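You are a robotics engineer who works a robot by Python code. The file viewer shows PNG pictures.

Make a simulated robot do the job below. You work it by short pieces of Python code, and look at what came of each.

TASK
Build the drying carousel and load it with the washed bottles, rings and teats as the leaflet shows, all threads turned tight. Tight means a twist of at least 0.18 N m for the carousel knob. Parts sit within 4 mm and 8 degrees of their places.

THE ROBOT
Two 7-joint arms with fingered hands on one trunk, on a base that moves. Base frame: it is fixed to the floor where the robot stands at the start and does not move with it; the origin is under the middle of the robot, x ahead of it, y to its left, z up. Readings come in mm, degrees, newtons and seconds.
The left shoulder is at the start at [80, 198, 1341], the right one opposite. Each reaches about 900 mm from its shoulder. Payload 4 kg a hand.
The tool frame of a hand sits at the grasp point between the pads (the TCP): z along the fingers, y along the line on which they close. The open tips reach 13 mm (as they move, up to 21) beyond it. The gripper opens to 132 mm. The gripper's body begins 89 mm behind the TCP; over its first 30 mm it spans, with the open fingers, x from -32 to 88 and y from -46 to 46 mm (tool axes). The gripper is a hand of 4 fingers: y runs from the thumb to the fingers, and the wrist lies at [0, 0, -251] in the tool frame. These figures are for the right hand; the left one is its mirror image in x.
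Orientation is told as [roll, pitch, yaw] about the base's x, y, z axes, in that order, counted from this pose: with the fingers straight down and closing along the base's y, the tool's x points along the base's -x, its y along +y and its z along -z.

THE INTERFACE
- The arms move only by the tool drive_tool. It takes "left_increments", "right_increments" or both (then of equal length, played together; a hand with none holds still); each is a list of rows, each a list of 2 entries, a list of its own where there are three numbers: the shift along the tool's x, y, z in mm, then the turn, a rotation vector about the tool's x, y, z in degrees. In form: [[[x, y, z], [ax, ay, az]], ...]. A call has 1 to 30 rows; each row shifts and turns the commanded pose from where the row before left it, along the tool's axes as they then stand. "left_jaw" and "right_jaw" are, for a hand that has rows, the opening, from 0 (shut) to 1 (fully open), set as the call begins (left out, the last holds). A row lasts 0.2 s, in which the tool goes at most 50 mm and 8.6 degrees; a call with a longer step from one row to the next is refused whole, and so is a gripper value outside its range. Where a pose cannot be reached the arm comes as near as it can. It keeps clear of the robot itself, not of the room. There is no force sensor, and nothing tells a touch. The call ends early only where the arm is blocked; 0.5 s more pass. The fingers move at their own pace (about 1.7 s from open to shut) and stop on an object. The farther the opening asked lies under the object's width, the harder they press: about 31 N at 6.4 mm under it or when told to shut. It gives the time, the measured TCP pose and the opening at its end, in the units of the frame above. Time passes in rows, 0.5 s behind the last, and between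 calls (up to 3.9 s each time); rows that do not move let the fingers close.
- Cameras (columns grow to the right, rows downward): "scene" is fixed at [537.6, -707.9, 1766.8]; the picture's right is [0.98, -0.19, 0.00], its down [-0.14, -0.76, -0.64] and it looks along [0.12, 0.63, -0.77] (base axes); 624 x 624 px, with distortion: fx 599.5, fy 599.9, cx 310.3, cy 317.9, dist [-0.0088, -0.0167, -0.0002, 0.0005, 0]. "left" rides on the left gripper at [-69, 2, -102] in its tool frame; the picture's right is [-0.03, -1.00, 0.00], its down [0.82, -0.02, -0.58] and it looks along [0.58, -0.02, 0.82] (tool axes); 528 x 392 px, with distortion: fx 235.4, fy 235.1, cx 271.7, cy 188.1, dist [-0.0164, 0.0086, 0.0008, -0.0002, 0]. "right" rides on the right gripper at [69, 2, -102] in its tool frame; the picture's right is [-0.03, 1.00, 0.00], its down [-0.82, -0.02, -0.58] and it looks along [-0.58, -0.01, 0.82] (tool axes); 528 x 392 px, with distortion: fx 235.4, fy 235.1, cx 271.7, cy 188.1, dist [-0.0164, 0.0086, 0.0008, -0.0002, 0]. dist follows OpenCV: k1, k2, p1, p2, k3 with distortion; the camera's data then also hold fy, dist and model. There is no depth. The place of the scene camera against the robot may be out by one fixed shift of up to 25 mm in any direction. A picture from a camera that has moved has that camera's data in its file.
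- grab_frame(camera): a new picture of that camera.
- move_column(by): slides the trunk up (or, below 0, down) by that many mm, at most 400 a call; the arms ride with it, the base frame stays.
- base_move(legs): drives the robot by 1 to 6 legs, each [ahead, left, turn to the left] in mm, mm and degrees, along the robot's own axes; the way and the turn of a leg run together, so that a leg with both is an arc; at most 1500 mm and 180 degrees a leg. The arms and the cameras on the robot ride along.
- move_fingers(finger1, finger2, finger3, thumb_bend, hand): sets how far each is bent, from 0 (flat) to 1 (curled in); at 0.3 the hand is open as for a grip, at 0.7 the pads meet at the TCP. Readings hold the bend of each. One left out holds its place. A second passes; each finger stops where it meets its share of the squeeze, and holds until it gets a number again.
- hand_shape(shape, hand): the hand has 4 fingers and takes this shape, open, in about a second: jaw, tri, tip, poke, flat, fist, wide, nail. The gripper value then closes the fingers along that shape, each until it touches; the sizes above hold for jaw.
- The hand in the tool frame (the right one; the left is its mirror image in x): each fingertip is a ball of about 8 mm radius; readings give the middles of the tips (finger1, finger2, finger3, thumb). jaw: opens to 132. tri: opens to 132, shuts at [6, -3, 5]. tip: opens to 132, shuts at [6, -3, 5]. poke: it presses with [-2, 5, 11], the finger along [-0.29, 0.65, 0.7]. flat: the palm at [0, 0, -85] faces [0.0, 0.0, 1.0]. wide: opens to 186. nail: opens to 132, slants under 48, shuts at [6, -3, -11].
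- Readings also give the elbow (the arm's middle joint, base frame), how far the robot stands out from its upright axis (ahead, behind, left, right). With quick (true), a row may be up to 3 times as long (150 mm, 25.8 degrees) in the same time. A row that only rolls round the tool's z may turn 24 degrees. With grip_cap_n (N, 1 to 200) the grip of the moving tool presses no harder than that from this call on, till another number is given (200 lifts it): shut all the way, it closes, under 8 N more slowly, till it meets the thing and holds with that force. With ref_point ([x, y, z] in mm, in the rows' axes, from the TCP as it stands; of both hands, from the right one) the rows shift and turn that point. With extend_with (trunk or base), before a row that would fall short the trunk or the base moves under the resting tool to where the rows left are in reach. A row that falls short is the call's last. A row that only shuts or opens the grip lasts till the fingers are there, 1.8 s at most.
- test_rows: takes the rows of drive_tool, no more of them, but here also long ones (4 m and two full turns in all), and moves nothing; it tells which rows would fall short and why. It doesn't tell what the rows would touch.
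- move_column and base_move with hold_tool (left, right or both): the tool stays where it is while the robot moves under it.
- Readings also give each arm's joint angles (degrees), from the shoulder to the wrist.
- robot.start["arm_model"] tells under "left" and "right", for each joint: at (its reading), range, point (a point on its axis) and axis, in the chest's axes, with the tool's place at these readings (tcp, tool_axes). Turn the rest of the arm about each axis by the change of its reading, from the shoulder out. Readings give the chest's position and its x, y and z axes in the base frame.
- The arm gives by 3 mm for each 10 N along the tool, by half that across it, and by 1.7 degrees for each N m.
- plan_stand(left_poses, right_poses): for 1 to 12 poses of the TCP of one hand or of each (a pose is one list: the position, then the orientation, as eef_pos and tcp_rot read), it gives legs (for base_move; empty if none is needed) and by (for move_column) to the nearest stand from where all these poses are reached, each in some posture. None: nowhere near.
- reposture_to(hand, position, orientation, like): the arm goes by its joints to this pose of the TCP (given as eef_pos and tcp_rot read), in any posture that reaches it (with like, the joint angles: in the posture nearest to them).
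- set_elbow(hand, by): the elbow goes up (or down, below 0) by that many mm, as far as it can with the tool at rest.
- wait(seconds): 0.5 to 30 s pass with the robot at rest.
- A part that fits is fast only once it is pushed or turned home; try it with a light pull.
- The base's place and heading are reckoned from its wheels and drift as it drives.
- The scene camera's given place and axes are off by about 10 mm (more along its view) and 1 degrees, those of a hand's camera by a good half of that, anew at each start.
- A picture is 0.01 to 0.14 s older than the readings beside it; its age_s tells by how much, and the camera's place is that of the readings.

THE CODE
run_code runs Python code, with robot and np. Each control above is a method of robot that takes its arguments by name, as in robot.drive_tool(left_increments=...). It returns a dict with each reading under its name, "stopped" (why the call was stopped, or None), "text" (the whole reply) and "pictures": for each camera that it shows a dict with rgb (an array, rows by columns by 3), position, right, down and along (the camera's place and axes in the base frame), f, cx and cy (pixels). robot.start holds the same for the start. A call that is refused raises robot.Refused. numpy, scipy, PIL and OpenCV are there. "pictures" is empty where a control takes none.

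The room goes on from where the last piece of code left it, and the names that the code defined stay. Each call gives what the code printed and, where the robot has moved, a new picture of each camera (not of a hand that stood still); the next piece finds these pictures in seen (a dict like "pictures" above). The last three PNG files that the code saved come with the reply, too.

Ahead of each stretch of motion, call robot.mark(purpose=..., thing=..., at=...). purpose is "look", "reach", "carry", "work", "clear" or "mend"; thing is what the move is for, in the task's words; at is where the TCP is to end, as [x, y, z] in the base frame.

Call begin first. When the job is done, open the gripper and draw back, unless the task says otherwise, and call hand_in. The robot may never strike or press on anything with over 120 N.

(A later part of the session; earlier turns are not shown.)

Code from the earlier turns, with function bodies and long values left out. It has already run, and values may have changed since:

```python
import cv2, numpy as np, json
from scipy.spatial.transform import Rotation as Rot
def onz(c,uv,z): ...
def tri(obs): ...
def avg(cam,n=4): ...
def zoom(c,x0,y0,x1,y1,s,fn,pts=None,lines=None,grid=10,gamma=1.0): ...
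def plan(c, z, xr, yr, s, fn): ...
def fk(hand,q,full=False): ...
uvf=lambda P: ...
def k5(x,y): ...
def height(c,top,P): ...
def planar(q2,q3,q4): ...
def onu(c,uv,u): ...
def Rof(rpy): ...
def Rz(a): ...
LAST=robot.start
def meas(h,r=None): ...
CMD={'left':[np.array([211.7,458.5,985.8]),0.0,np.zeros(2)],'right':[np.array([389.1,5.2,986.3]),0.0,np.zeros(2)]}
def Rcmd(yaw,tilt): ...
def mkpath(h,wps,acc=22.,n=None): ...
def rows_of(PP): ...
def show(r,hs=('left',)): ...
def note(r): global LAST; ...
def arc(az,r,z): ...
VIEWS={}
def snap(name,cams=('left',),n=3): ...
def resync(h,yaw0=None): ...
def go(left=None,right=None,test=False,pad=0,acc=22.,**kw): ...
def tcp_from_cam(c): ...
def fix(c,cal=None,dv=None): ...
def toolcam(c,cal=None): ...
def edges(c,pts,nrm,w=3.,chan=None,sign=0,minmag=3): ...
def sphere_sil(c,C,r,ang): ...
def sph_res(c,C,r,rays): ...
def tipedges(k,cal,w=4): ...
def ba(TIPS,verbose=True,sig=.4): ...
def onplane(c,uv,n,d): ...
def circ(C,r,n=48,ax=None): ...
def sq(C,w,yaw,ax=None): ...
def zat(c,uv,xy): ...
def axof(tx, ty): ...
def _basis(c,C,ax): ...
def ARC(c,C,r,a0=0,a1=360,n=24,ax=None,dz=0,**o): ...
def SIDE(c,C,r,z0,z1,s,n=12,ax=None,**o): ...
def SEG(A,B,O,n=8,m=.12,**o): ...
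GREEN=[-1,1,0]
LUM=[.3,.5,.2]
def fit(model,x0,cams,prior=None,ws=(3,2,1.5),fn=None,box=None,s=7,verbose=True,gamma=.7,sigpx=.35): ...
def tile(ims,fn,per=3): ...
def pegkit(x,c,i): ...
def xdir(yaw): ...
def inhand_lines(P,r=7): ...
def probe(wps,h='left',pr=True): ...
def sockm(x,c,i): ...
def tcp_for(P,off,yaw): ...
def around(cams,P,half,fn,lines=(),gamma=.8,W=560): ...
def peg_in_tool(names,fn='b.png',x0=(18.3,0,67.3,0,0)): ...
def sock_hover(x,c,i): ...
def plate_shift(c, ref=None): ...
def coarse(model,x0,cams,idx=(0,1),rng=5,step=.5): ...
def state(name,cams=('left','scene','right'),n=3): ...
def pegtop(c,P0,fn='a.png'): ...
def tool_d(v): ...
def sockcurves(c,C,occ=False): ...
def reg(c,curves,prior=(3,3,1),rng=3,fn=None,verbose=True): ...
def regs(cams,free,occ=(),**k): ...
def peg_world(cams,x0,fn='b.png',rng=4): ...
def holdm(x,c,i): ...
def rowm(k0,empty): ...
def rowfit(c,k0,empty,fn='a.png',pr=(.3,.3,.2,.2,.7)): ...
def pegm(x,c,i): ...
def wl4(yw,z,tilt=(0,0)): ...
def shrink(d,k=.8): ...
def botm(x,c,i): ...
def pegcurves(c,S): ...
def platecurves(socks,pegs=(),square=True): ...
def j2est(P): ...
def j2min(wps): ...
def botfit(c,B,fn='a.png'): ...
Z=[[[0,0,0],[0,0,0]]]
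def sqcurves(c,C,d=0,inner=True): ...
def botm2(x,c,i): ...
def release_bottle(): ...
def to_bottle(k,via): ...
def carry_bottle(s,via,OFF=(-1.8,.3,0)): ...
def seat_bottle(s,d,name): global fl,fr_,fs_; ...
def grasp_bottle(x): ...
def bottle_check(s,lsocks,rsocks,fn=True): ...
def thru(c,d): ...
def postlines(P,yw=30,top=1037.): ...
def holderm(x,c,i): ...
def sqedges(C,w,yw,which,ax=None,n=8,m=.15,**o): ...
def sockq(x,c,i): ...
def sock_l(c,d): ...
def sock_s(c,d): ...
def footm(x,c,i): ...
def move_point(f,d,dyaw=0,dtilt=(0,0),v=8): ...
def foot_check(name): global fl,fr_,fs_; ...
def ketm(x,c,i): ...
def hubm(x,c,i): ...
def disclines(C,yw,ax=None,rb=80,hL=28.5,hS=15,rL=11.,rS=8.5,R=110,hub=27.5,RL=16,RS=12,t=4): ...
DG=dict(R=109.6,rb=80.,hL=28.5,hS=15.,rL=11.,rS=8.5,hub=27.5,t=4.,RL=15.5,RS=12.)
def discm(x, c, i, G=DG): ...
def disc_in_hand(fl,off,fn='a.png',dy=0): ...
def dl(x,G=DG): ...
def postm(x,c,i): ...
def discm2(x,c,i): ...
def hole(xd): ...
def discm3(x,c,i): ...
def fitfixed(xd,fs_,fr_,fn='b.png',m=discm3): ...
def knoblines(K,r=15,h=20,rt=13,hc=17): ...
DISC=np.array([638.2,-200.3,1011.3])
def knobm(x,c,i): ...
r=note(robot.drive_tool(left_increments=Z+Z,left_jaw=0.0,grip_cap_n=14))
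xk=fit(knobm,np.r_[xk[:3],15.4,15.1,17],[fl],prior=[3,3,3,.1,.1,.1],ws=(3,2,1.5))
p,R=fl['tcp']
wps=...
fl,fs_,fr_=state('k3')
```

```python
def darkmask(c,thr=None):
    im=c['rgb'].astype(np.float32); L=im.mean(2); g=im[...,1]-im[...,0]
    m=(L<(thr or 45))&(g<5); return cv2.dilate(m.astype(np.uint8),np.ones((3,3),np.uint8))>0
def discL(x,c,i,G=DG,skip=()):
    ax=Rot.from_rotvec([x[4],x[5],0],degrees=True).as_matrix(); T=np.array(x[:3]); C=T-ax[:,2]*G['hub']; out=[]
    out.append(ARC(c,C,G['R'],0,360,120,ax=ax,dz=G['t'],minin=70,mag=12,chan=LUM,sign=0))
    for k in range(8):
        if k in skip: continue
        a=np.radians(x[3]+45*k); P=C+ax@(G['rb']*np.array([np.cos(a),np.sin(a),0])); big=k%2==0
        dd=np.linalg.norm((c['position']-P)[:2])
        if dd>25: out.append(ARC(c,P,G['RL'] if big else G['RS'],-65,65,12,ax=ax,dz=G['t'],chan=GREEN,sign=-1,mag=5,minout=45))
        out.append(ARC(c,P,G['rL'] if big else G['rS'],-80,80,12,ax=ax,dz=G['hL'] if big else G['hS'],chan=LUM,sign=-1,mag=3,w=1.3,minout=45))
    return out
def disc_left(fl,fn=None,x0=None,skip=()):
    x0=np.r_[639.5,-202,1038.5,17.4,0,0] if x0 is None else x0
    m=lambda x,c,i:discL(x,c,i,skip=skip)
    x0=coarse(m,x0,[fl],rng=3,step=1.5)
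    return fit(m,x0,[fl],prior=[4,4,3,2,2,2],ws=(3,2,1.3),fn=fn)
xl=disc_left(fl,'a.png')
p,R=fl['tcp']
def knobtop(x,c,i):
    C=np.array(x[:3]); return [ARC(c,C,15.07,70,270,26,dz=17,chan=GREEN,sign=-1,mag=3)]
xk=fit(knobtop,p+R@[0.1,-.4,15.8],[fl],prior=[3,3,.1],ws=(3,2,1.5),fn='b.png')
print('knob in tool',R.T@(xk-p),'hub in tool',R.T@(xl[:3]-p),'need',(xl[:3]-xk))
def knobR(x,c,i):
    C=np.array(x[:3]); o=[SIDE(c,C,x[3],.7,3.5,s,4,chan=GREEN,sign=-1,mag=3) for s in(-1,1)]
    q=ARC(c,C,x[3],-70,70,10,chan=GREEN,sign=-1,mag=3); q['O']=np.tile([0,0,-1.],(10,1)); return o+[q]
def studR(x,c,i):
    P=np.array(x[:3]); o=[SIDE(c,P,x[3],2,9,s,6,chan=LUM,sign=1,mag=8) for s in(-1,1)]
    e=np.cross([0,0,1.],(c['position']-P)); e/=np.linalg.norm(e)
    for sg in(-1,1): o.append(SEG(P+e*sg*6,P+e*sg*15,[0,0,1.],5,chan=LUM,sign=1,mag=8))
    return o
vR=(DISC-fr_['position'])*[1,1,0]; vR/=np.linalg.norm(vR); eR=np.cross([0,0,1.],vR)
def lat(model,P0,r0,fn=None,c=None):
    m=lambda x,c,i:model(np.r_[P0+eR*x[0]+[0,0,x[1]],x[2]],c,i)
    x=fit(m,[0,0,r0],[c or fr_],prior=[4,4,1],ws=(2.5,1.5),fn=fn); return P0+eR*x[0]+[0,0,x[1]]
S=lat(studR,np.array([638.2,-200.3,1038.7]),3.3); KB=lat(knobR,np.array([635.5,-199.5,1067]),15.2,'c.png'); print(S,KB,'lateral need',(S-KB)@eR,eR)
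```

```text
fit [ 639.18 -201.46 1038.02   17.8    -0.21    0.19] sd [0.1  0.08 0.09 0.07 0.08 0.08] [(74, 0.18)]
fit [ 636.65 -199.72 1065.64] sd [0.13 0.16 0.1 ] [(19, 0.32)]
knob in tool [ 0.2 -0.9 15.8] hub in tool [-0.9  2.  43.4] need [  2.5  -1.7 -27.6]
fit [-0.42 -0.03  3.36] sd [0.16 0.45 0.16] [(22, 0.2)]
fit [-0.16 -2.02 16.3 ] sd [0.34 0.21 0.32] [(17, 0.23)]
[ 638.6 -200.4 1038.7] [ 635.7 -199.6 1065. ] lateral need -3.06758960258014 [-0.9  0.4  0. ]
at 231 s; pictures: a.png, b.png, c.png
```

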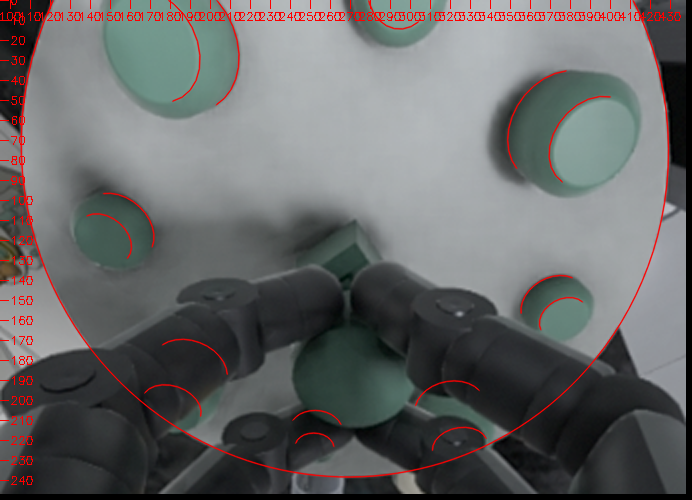

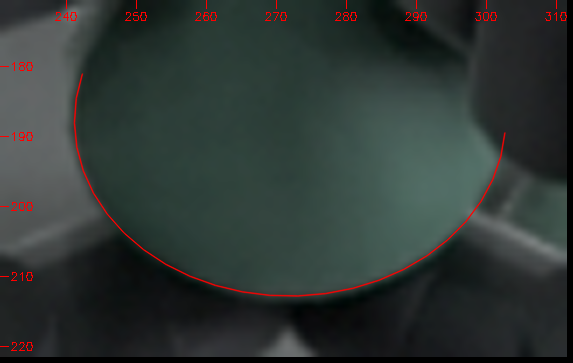

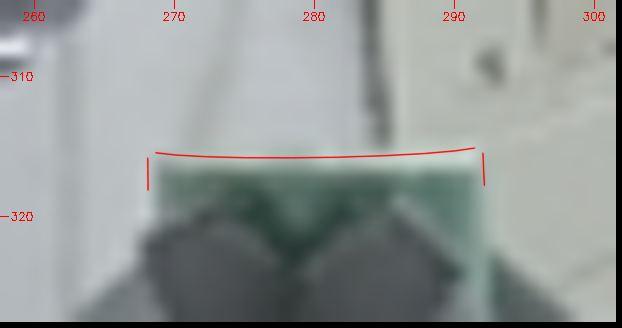

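```python
go(left=[dict(d=[2.2,-1.3,-13],yaw=-93,v=14)])
fl,fs_,fr_=state('k4')
def knobR(x,c,i):
    C=np.array(x[:3]); o=[SIDE(c,C,x[3],1,4,s,4,chan=LUM,sign=1,mag=8) for s in(-1,1)]
    for a0,a1 in((-70,-25),(25,70)):
        q=ARC(c,C,x[3],a0,a1,5,chan=LUM,sign=1,mag=8); q['O']=np.tile([0,0,-1.],(5,1)); o.append(q)
    return o
def knob_meas(zk,fn='c.png',left=True):
    out={}
    if left:
        xl=disc_left(fl,None); p,R=fl['tcp']
        xk=fit(knobtop,p+R@[0.1,-.4,15.8],[fl],prior=[3,3,.1],ws=(3,2,1.5),verbose=False)
        print('knob in tool',R.T@(xk-p),'hub in tool',R.T@(xl[:3]-p),'need',(xl[:3]-xk),'disc yaw',xl[3].round(2))
    S=lat(studR,np.array([638.6,-200.4,1038.7]),3.3); KB=lat(knobR,np.array([638.6,-200.4,zk]),15.2,fn); print(S,KB,'lateral need',((S-KB)@eR).round(2),'gap',(KB[2]-S[2]).round(2))
    return S,KB
S,KB=knob_meas(1054); zoom(fr_,240,270,320,340,12,'b.png',gamma=.7)
```

```text
7 rows; left t 232.8 pos [ 641.  -204.4 1066.9] rot [0.1, 0.3, -93.1] err [-3.2 -1.6 -0.1] [ 0.3 -0.1 -0.1] w 6.0 q [-48.9, 4.8, 61.4, 47.3, 118.0, 149.7, 163.9] elb [444.7, 17.0, 1230.3]
  chest [245.7, -44.4, 1432.3] stopped None
rest tcp [ 641.4 -203.3 1068.1] err [-2.8 -0.5  1.1] [ 0.4 -0.3 -0. ]
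fit [ 639.69 -201.14 1038.96   17.91   -0.28   -0.15] sd [0.13 0.07 0.08 0.11 0.07 0.09] [(74, 0.17)]
knob in tool [ 0.2 -0.7 15.8] hub in tool [ 1.9 -2.  29.2] need [ -1.1   1.8 -13.4] disc yaw 17.91
fit [0.19 0.08 3.19] sd [0.17 0.25 0.16] [(21, 0.13)]
fit [ 0.58 -2.14 17.1 ] sd [0.26 0.18 0.25] [(12, 0.06)]
[ 638.4 -200.3 1038.8] [ 638.1 -200.2 1051.9] lateral need -0.4 gap 13.08
at 233 s; pictures: scene, left, c.png, b.png
```

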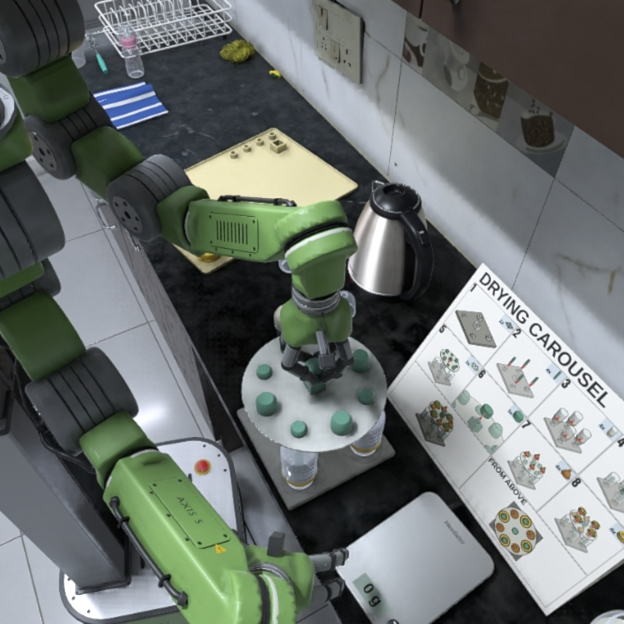

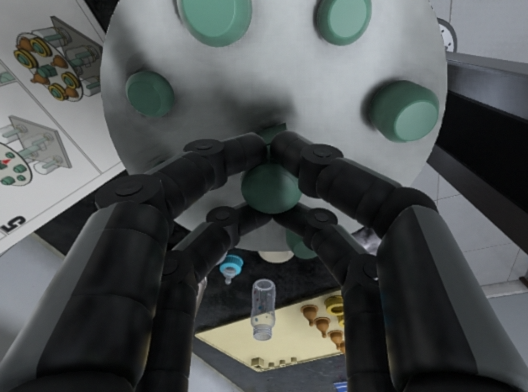

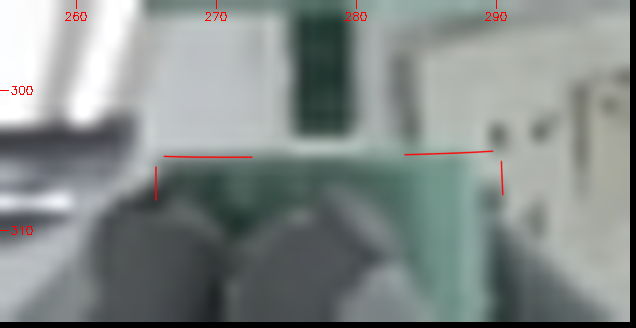

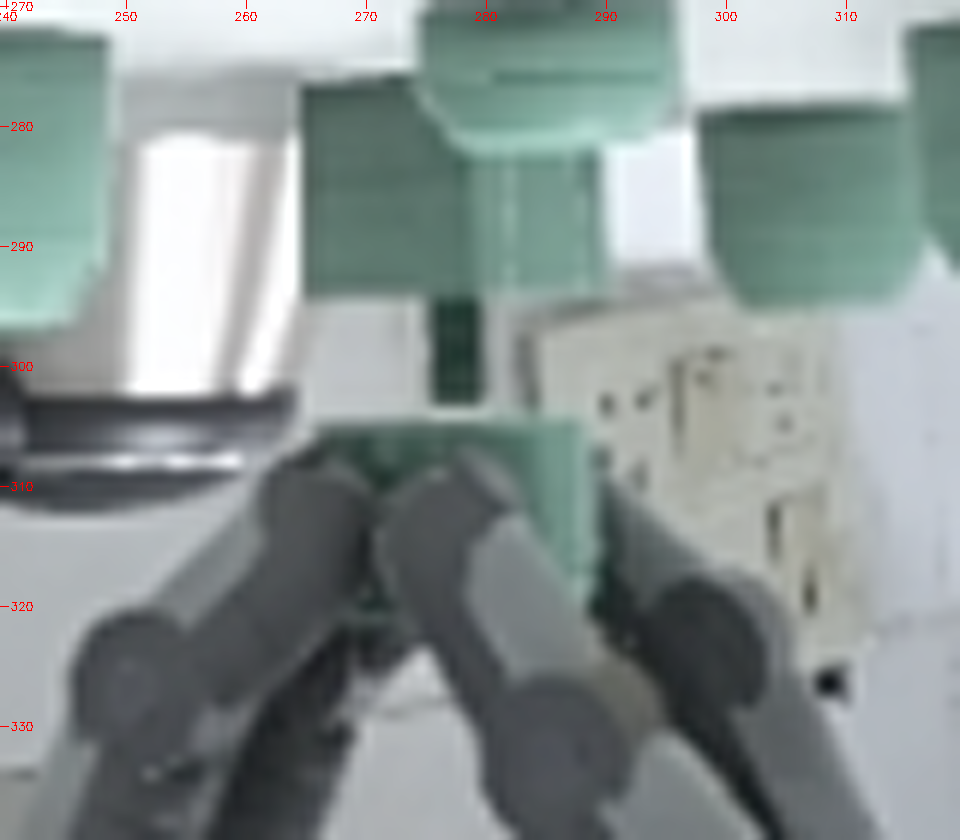

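```python
go(left=[dict(d=[-.5,.9,-.5],v=3)])
fl,fs_,fr_=state('k5')
S,KB=knob_meas(1052,None); zoom(fr_,240,270,320,340,12,'b.png',gamma=.7)
```

```text
1 rows; left t 233.2 pos [ 641.  -202.3 1067.1] rot [0.2, 0.3, -93.1] err [-2.7 -0.4  0.6] [ 0.3 -0.2 -0.1] w 6.0 q [-48.8, 4.4, 61.5, 47.6, 118.0, 149.7, 163.9] elb [443.4, 21.4, 1227.1]
  chest [245.7, -44.3, 1432.3] stopped None
rest tcp [ 640.5 -202.7 1067.1] err [-3.2 -0.8  0.6] [ 0.3 -0.3 -0.1]
fit [ 639.28 -201.58 1038.61   17.78   -0.3    -0.03] sd [0.19 0.1  0.08 0.13 0.08 0.12] [(72, 0.22)]
knob in tool [ 0.4 -0.8 15.8] hub in tool [ 0.9 -1.4 28.5] need [ -0.5   0.5 -12.7] disc yaw 17.78
fit [0.23 0.08 3.24] sd [0.18 0.24 0.18] [(21, 0.13)]
fit [-0.66 -0.8  15.34] sd [0.3  0.22 0.29] [(14, 0.17)]
[ 638.4 -200.3 1038.8] [ 639.2 -200.6 1051.2] lateral need 0.89 gap 12.42
at 233 s; pictures: scene, b.png
```

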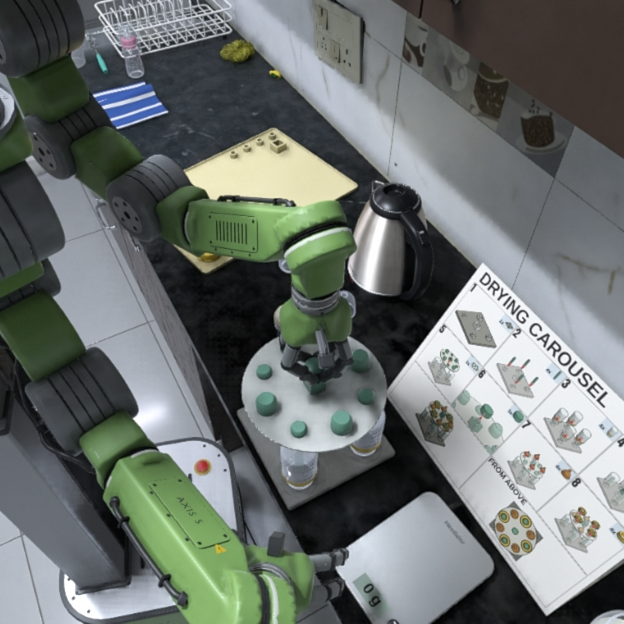

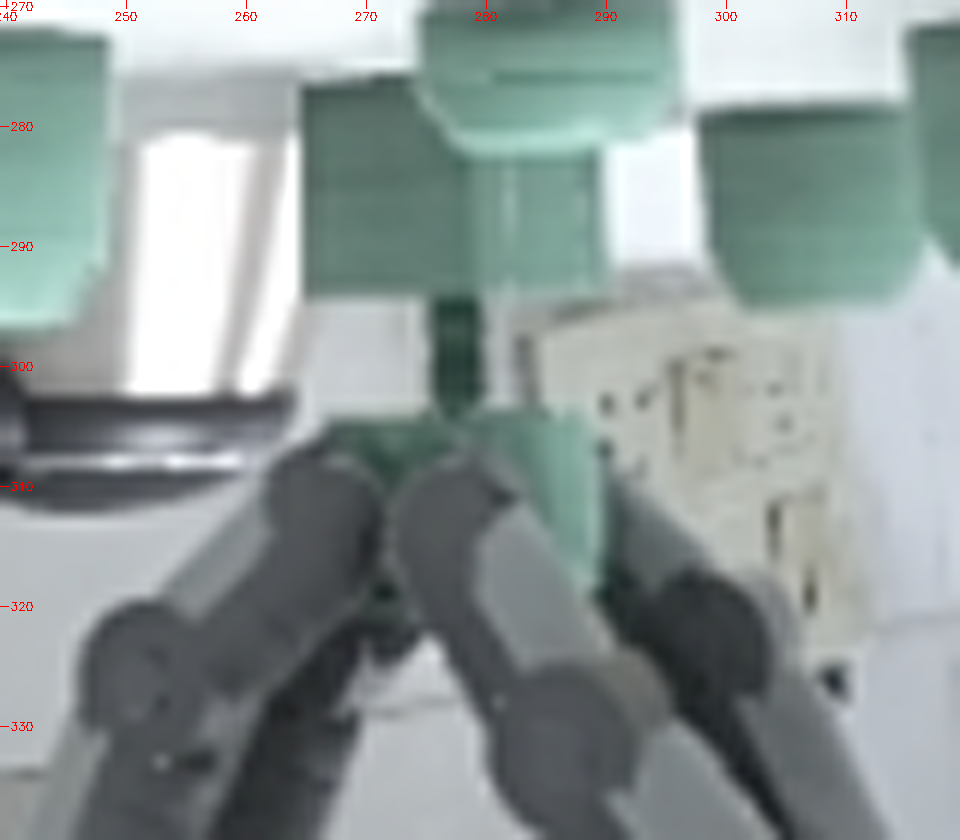

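```python
go(left=[dict(d=[-.45,.4,-.5],v=2,r=0),dict(d=[0,0,-3.2],v=2)])
fl,fs_,fr_=state('k6')
S,KB=knob_meas(1049.5,None); zoom(fr_,240,270,320,340,12,'b.png',gamma=.7); print(LAST['left_fingertips'])
```

```text
2 rows; left t 233.9 pos [ 639.6 -200.2 1063.7] rot [0.2, 0.3, -93.1] err [-3.6  1.3  0.9] [ 0.3 -0.2 -0.1] w 6.0 q [-48.7, 4.1, 61.1, 48.2, 118.3, 149.3, 164.1] elb [444.5, 22.1, 1228.1]
  chest [245.6, -44.3, 1432.3] stopped None
rest tcp [ 640.4 -201.3 1062.8] err [-2.8  0.2  0. ] [ 0.2 -0.3 -0.1]
fit [ 639.49 -201.51 1037.16   17.03   -0.45   -0.11] sd [0.23 0.12 0.08 0.12 0.09 0.14] [(65, 0.18)]
knob in tool [ 0.1 -1.1 15.8] hub in tool [-0.3 -1.1 25.7] need [ 0.1 -0.4 -9.8] disc yaw 17.03
fit [0.02 0.07 3.35] sd [0.21 0.31 0.2 ] [(22, 0.2)]
fit [-0.55 -1.74 15.57] sd [0.25 0.28 0.25] [(16, 0.24)]
[ 638.6 -200.4 1038.8] [ 639.1 -200.6 1047.8] lateral need 0.57 gap 8.99
[[-18.7, 10.1, 3.9], [18.8, 6.2, 3.9], [17.8, -7.3, 3.8], [-19.7, -7.7, 2.5]]
at 234 s; pictures: scene, b.png
```

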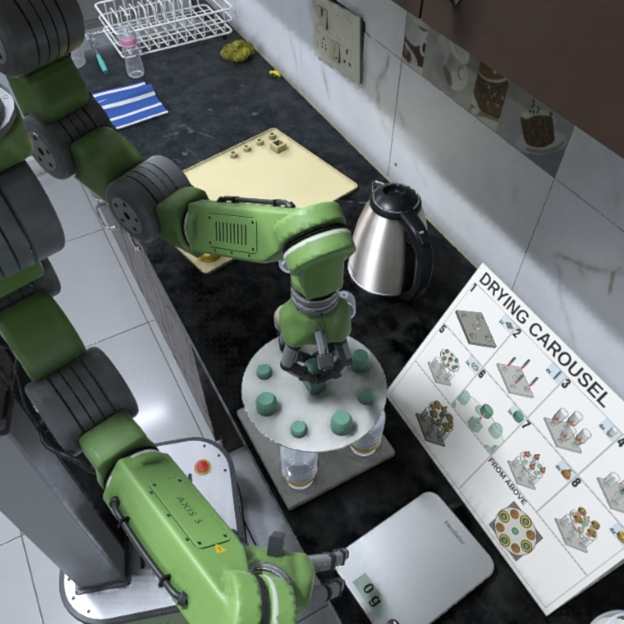

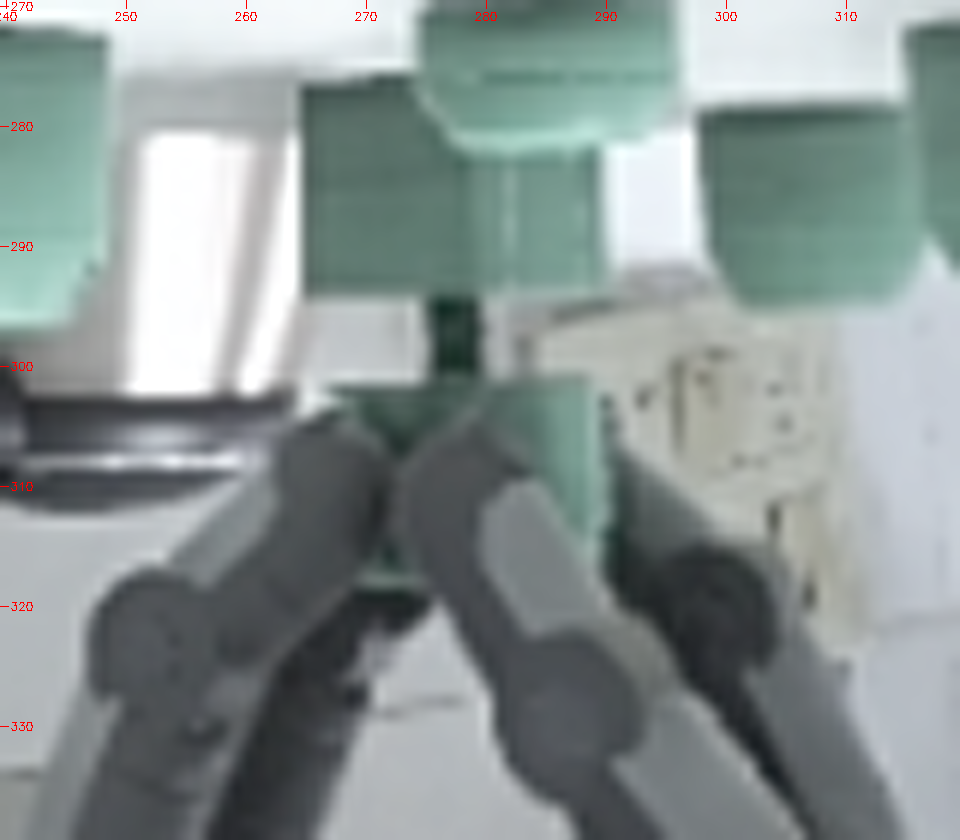

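```python
go(left=[dict(d=[0,0,-2.5],v=2)])
fl,fs_,fr_=state('k7')
S,KB=knob_meas(1046.5,None); zoom(fr_,240,270,320,340,12,'b.png',gamma=.7); print(LAST['left_fingertips'])
```

```text
2 rows; left t 235.2 pos [ 639.  -200.7 1061.6] rot [0.2, 0.3, -93.1] err [-4.2  0.8  1.3] [ 0.3 -0.2 -0.1] w 5.9 q [-48.8, 3.9, 60.7, 48.6, 118.6, 149.0, 164.4] elb [441.2, 22.1, 1227.2]
  chest [245.8, -44.4, 1432.3] stopped None
rest tcp [ 641.2 -201.6 1060.8] err [-2.1 -0.1  0.5] [ 0.2 -0.3 -0.1]
fit [ 641.01 -201.86 1037.79   17.44   -0.51    0.22] sd [0.14 0.07 0.08 0.09 0.06 0.1 ] [(69, 0.22)]
knob in tool [ 0.1 -1.  15.8] hub in tool [-0.3 -0.2 23. ] need [ 0.8 -0.5 -7.2] disc yaw 17.44
fit [0.43 0.1  3.18] sd [0.18 0.25 0.18] [(18, 0.11)]
fit [-0.4  -0.52 15.94] sd [0.45 0.24 0.41] [(17, 0.28)]
[ 638.2 -200.2 1038.8] [ 639.  -200.5 1046. ] lateral need 0.84 gap 7.17
[[-18.7, 10.1, 3.9], [18.8, 6.2, 3.9], [17.8, -7.3, 3.8], [-19.7, -7.7, 2.5]]
at 235 s; pictures: scene, b.png
```

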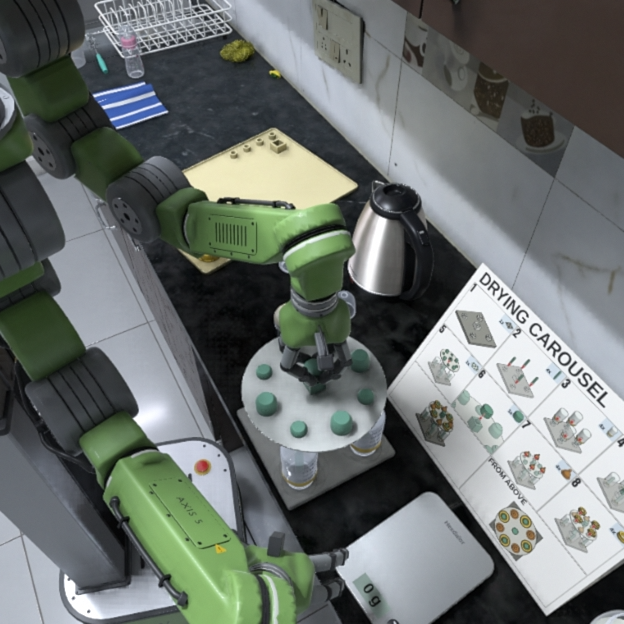

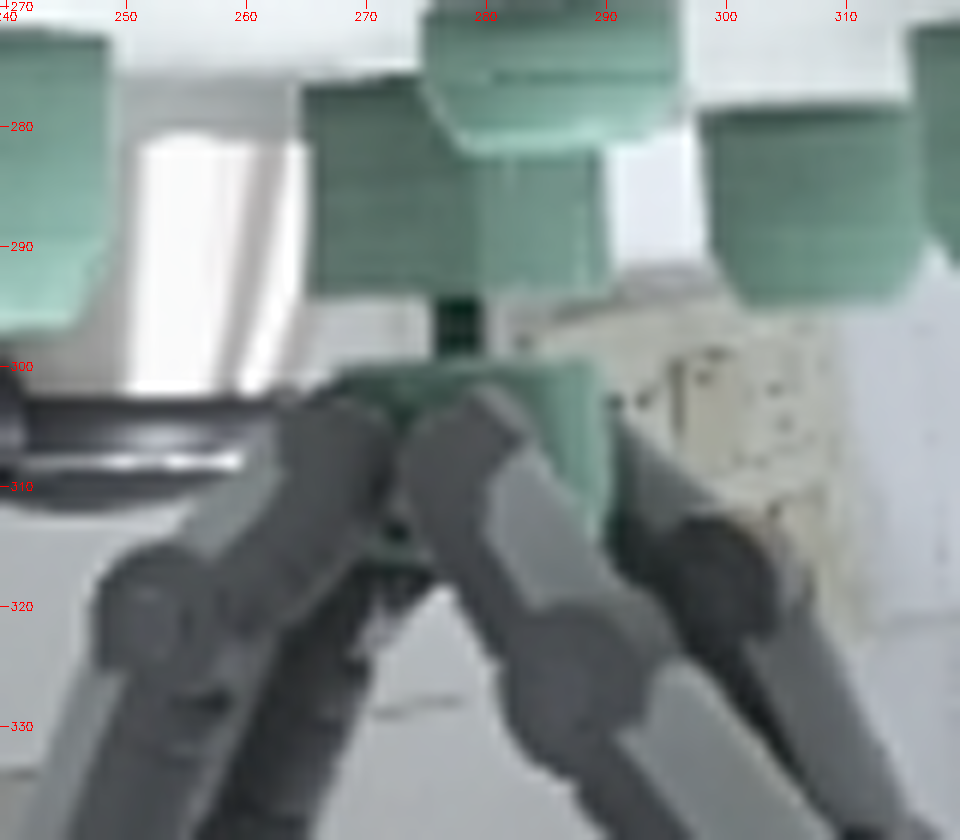

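```python
def twist_rows(deg,dz=0,vmax=22,ease=True):
    n=int(np.ceil(abs(deg)/vmax+(1 if ease and abs(deg)>vmax else 0))); w=np.ones(n)
    if ease and n>2: w[0]=w[-1]=.5
    w/=w.sum()
    return [[[0,0,float(-dz*a)],[0,0,float(deg*a)]] for a in w]
def twist(deg,dz=0,vmax=22,pre=0,post=0,**kw):
    rows=Z*pre+twist_rows(deg,dz,vmax)+Z*post
    r=note(robot.drive_tool(left_increments=rows,**kw))
    CMD['left'][0]=CMD['left'][0]+[0,0,dz]; CMD['left'][1]-=deg; print(len(rows),'rows',end='; '); show(r)
    if r['stopped'] or 'out of reach' in r['text']: print(r['text']); resync('left'); raise RuntimeError('stopped')
    return r
print(CMD['left']); print(robot.test_rows(left_increments=twist_rows(325,-4))['text'])
robot.mark(purpose='work',thing='carousel knob',at=[640,-201,1054])
twist(160,-2.5,vmax=20)
fl,fs_,fr_=state('k8')
S,KB=knob_meas(1045,None,left=False); zoom(fr_,240,270,320,340,12,'b.png',gamma=.7); print(LAST['left_fingertips'])
print(plate_shift(fix(VIEWS['k0_s'])),plate_shift(fs_))
```

```text
[array([ 643.2, -201.5, 1060.3]), np.float64(-93.0), array([0., 0.])]
every row is in reach
left fingertips at the last pose, as now bent (base frame): [[657.0, -212.0, 1053.0], [635.0, -183.0, 1053.0], [623.0, -190.0, 1053.0], [644.0, -222.0, 1054.0]]
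9 rows; left t 237.5 pos [ 639.7 -202.5 1058.2] rot [-0.3, -0.2, 106.6] err [-3.5 -1.   0.4] [ 0.3 -0.2 -0.4] w 5.7 q [-48.8, -1.0, 83.6, 20.5, 133.0, 129.6, 18.6] elb [435.8, 30.1, 1274.0]
  chest [247.3, -46.1, 1429.4] stopped None
rest tcp [ 638.5 -202.5 1058.1] err [-4.8 -1.   0.3] [ 0.4 -0.1 -0.5]
fit [ 0.51 -1.89  3.4 ] sd [0.2  0.21 0.2 ] [(17, 0.09)]
fit [-0.43 -3.   15.17] sd [1.02 0.18 0.97] [(14, 0.12)]
[ 638.1 -200.2 1036.8] [ 639.  -200.6 1042. ] lateral need 0.94 gap 5.19
[[-18.7, 10.1, 3.9], [18.8, 6.2, 3.9], [17.8, -7.3, 3.8], [-19.7, -7.7, 2.5]]
fit [ 637.31 -202.2    17.35  201.45] sd [0.33 0.73 0.15 0.41] [(29, 0.08)]
fit [ 637.55 -202.84   17.39  201.55] sd [0.56 1.63 0.15 0.39] [(28, 0.05)]
[ 637.3 -202.2   17.4  201.5] [ 637.6 -202.8   17.4  201.5]
at 237 s; pictures: scene, left, b.png
```

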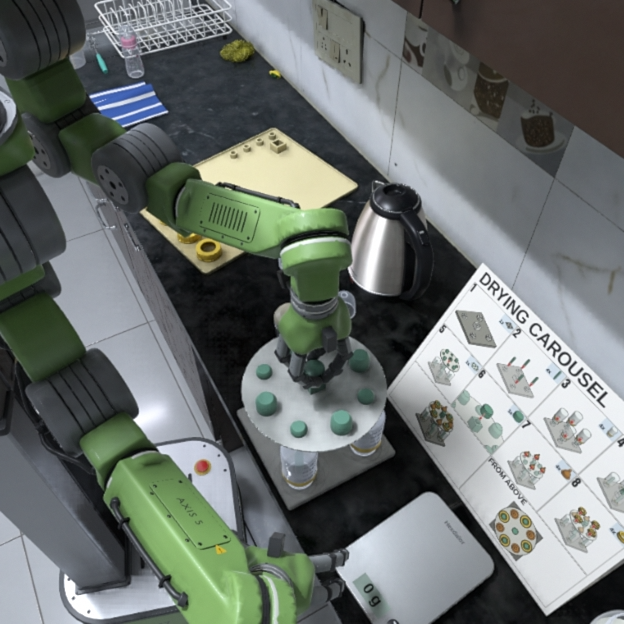

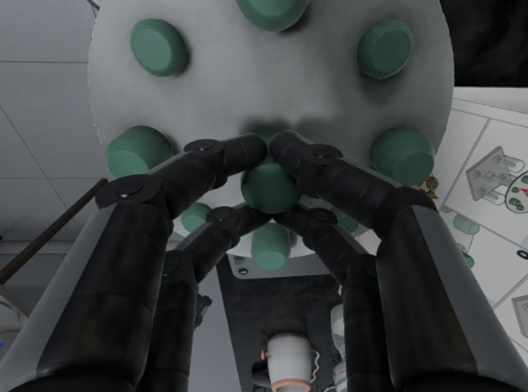

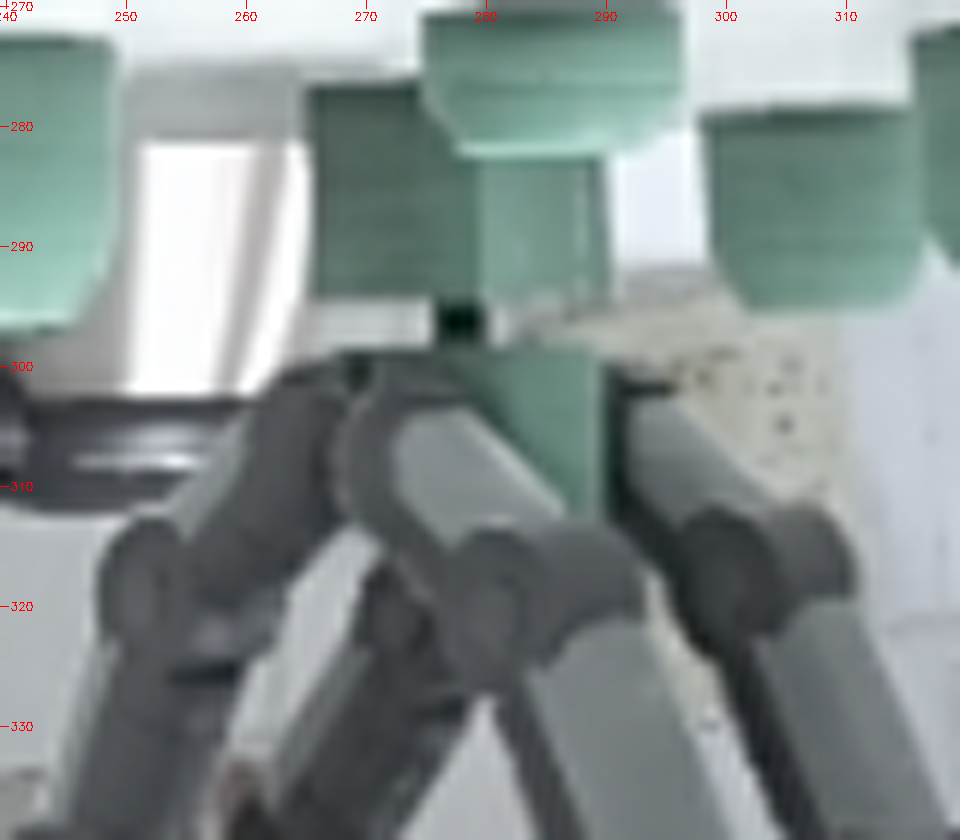

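```python
twist(160,-3.3,vmax=20)
fl,fs_,fr_=state('k9')
S,KB=knob_meas(1041,None,left=False); zoom(fr_,240,270,320,340,12,'b.png',gamma=.7); print(LAST['left_fingertips'])
print(plate_shift(fs_))
```

```text
9 rows; left t 239.8 pos [ 640.2 -202.5 1058.1] rot [0.2, 0.2, -53.3] err [-3.  -1.   3.6] [ 0.3 -0.  -0.3] w 5.6 q [-48.6, -0.3, 87.5, 15.3, 133.7, 128.5, -140.9] elb [434.9, 31.4, 1278.3]
  chest [246.4, -44.3, 1419.7] stopped None
rest tcp [ 639.  -199.6 1058. ] err [-4.3  1.9  3.5] [ 0.4 -0.1 -0.3]
fit [-1.23  1.37  3.16] sd [0.25 0.19 0.24] [(14, 0.05)]
fit [-1.09  2.38 15.2 ] sd [0.26 0.24 0.26] [(16, 0.19)]
[ 639.7 -200.8 1040.1] [ 639.6 -200.8 1043.4] lateral need -0.14 gap 3.31
[[-18.7, 10.1, 3.9], [18.0, 5.0, 2.0], [17.8, -7.3, 3.8], [-19.7, -7.7, 2.5]]
fit [ 637.08 -201.41   17.31  201.44] sd [0.16 0.29 0.12 0.37] [(38, 0.07)]
[ 637.1 -201.4   17.3  201.4]
at 240 s; pictures: scene, left, b.png
```

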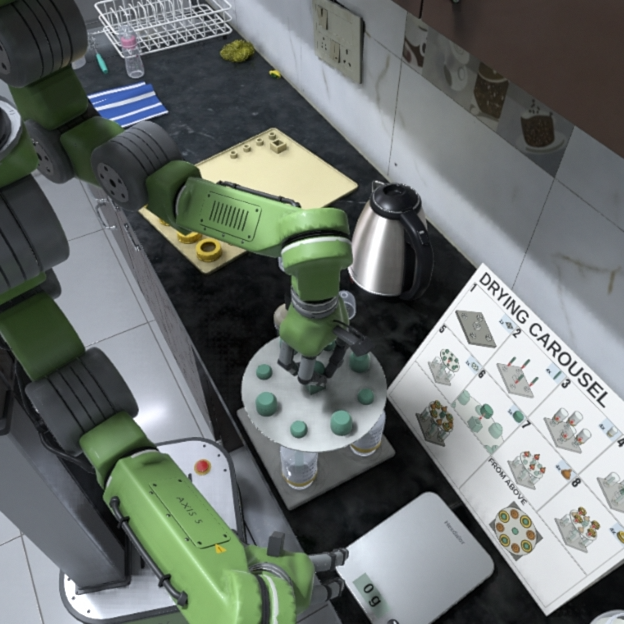

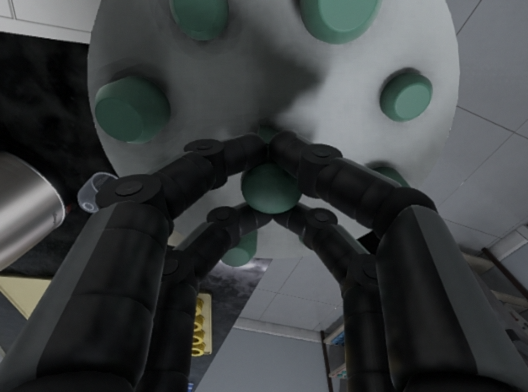

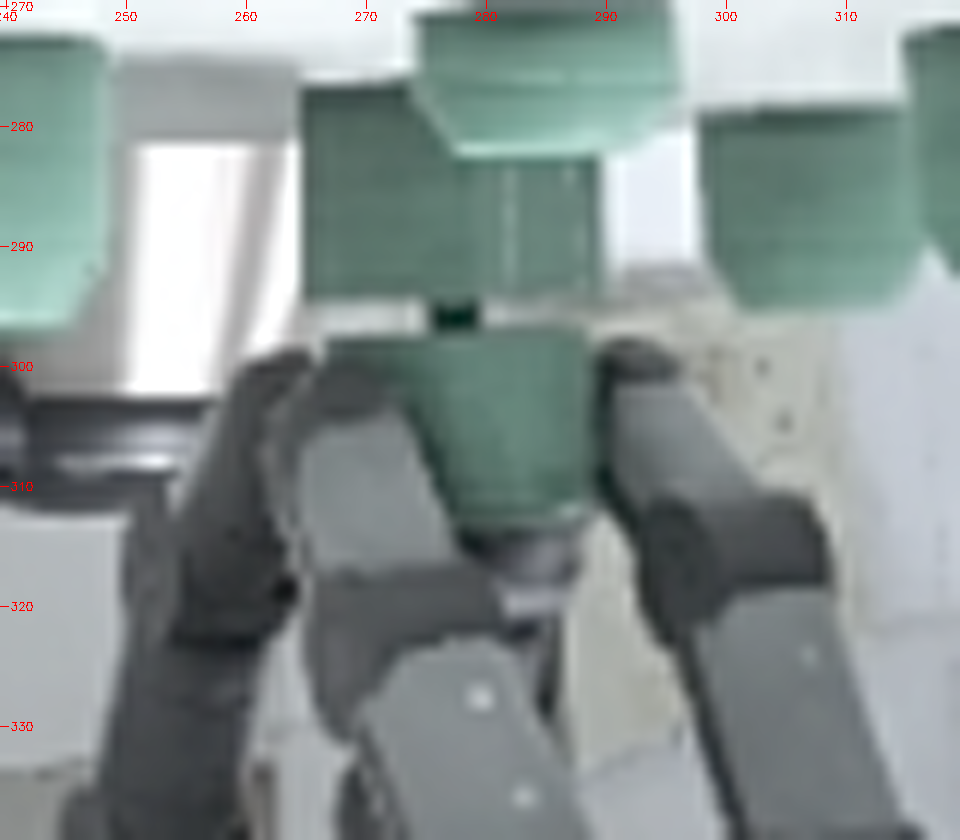

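```python
robot.mark(purpose='work',thing='carousel knob',at=[640,-201,1059])
rows=[[[0,0,-2.2],[0,0,0]]]*2+twist_rows(-303,0,23.5)
r=note(robot.drive_tool(left_increments=rows,left_jaw=0.23)); CMD['left'][0]=CMD['left'][0]+[0,0,4.4]; CMD['left'][1]+=303; show(r)
fl,fs_,fr_=state('k10')
S,KB=knob_meas(1042,None,left=False); zoom(fr_,240,270,320,340,12,'b.png',gamma=.7); print(LAST['left_fingertips'])
p,R=fl['tcp']; xk=fit(knobm,np.r_[p+R@[0,0,17],15.4,15.1,17],[fl],prior=[3,3,3,.1,.1,.1],ws=(4,2,1.5),fn='a.png'); print('knob bottom in tool',R.T@(xk[:3]-p))
```

```text
left t 243.4 pos [ 638.9 -201.6 1057.3] rot [-0.2, 0.3, -110.0] err [-4.4 -0.1 -1.6] [0.4 0.1 0. ] w 29.4 q [-48.7, 6.0, 56.6, 52.7, 113.5, 155.4, 142.2] elb [443.7, 17.9, 1213.4]
  chest [247.1, -43.8, 1423.5] stopped None
rest tcp [ 638.1 -201.4 1057.1] err [-5.2  0.1 -1.8] [ 0.4  0.1 -0. ]
fit [1.75 1.08 3.21] sd [0.44 0.2  0.42] [(14, 0.17)]
fit [ 1.9   1.02 15.5 ] sd [0.2 0.2 0.2] [(18, 0.11)]
[ 637.  -199.8 1039.8] [ 636.8 -199.7 1043. ] lateral need -0.16 gap 3.24
[[-18.5, 23.5, 5.3], [17.9, 22.9, 4.9], [18.2, -24.6, 4.9], [-18.7, -23.6, 6.0]]
fit [ 639.42 -200.88 1040.76   15.4    15.1    17.  ] sd [0.36 0.92 1.05 0.1  0.1  0.1 ] [(18, 0.24)]
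knob bottom in tool [ 0.8  1.2 16.3]
at 243 s; pictures: scene, left, b.png, a.png
```

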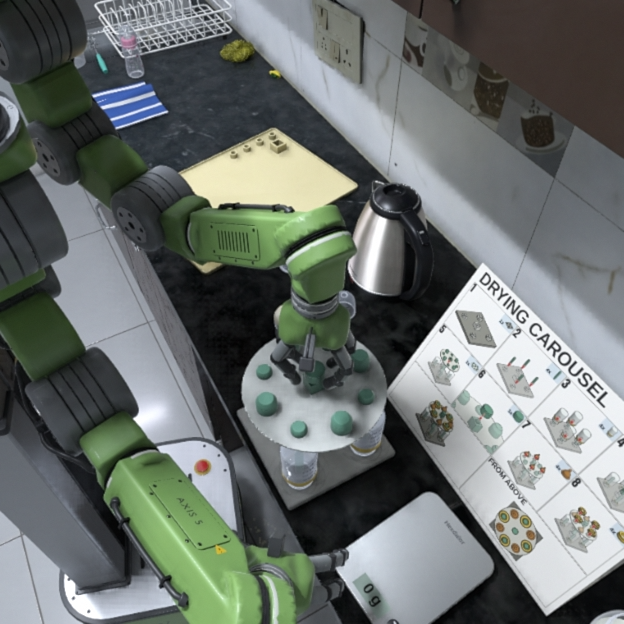

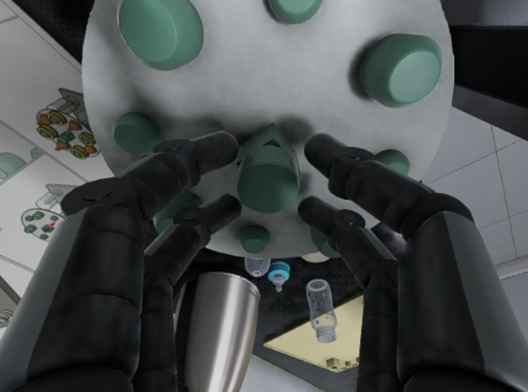

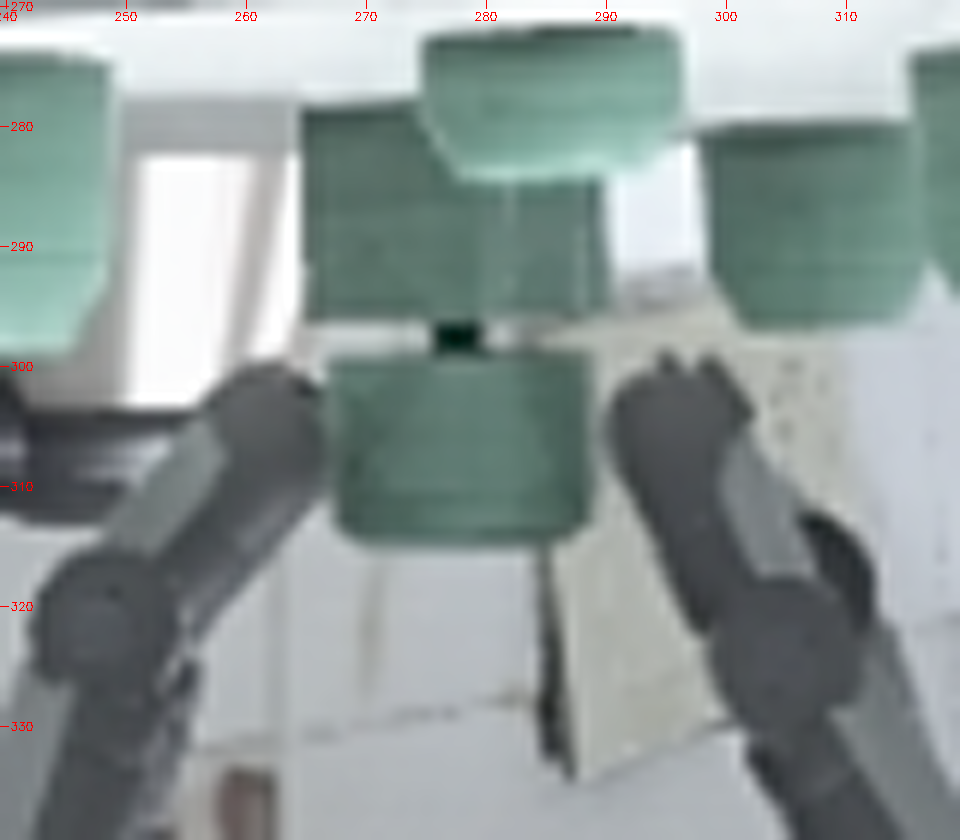

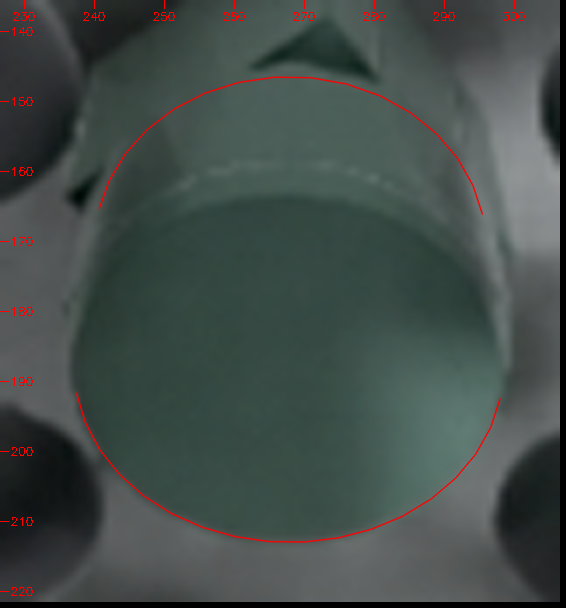

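```python
go(left=[dict(d=[.6,-.2,2.3],yaw=CMD['left'][1]+22,v=46)],acc=60)
r=note(robot.drive_tool(left_increments=Z,left_jaw=0.0,grip_cap_n=14)); print(r['left_grip_width'],r['left_fingertips'])
fl,fs_,fr_=state('k11')
S,KB=knob_meas(1042,None,left=False); zoom(fr_,240,270,320,340,12,'a.png',gamma=.7)
twist(190,-2.4,vmax=22)
fl,fs_,fr_=state('k12')
S,KB=knob_meas(1041,None,left=False); zoom(fr_,240,270,320,340,12,'b.png',gamma=.7); print(LAST['left_fingertips'])
print(plate_shift(fs_))
```

```text
4 rows; left t 245.3 pos [ 640.6 -199.7 1061.6] rot [-0.2, 0.1, -88.1] err [-3.2  2.   0.4] [ 0.1  0.2 -0.1] w 29.4 q [-48.5, 7.8, 52.9, 56.4, 108.5, 160.9, 158.9] elb [447.1, 16.6, 1205.6]
  chest [246.8, -43.6, 1423.5] stopped None
8.0 [[-17.8, 13.3, 4.3], [17.7, 9.9, 4.6], [18.0, -9.5, 5.5], [-19.0, -13.3, 5.1]]
rest tcp [ 639.4 -201.1 1062.1] err [-4.5  0.6  0.9] [ 0.2  0.2 -0.1]
fit [1.29 1.14 3.43] sd [0.3  0.2  0.29] [(14, 0.11)]
fit [ 1.66  0.91 15.44] sd [0.19 0.17 0.19] [(17, 0.06)]
[ 637.4 -199.9 1039.8] [ 637.  -199.8 1042.9] lateral need -0.37 gap 3.06
10 rows; left t 249.0 pos [ 638.2 -204.3 1059.9] rot [0.0, -0.2, 81.6] err [-5.6 -2.6  1.1] [ 0.2 -0.  -0.4] w 7.3 q [-48.6, -0.9, 82.6, 21.7, 133.1, 129.8, -6.6] elb [435.3, 27.7, 1276.3]
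  chest [246.6, -45.6, 1433.4] stopped None
rest tcp [ 639.3 -203.1 1058.6] err [-4.5 -1.4 -0.2] [ 0.   0.  -0.3]
fit [1.56 1.17 3.07] sd [0.31 0.19 0.3 ] [(14, 0.09)]
fit [ 1.42  1.32 15.2 ] sd [0.19 0.17 0.19] [(18, 0.07)]
[ 637.1 -199.9 1039.9] [ 637.3 -199.9 1042.3] lateral need 0.14 gap 2.45
[[-17.6, 10.9, 4.4], [18.0, 5.0, 3.1], [18.2, -7.2, 3.5], [-19.9, -9.7, 4.4]]
fit [ 637.08 -201.41   17.3   201.51] sd [0.17 0.3  0.13 0.41] [(38, 0.07)]
[ 637.1 -201.4   17.3  201.5]
at 249 s; pictures: scene, left, a.png, b.png
```

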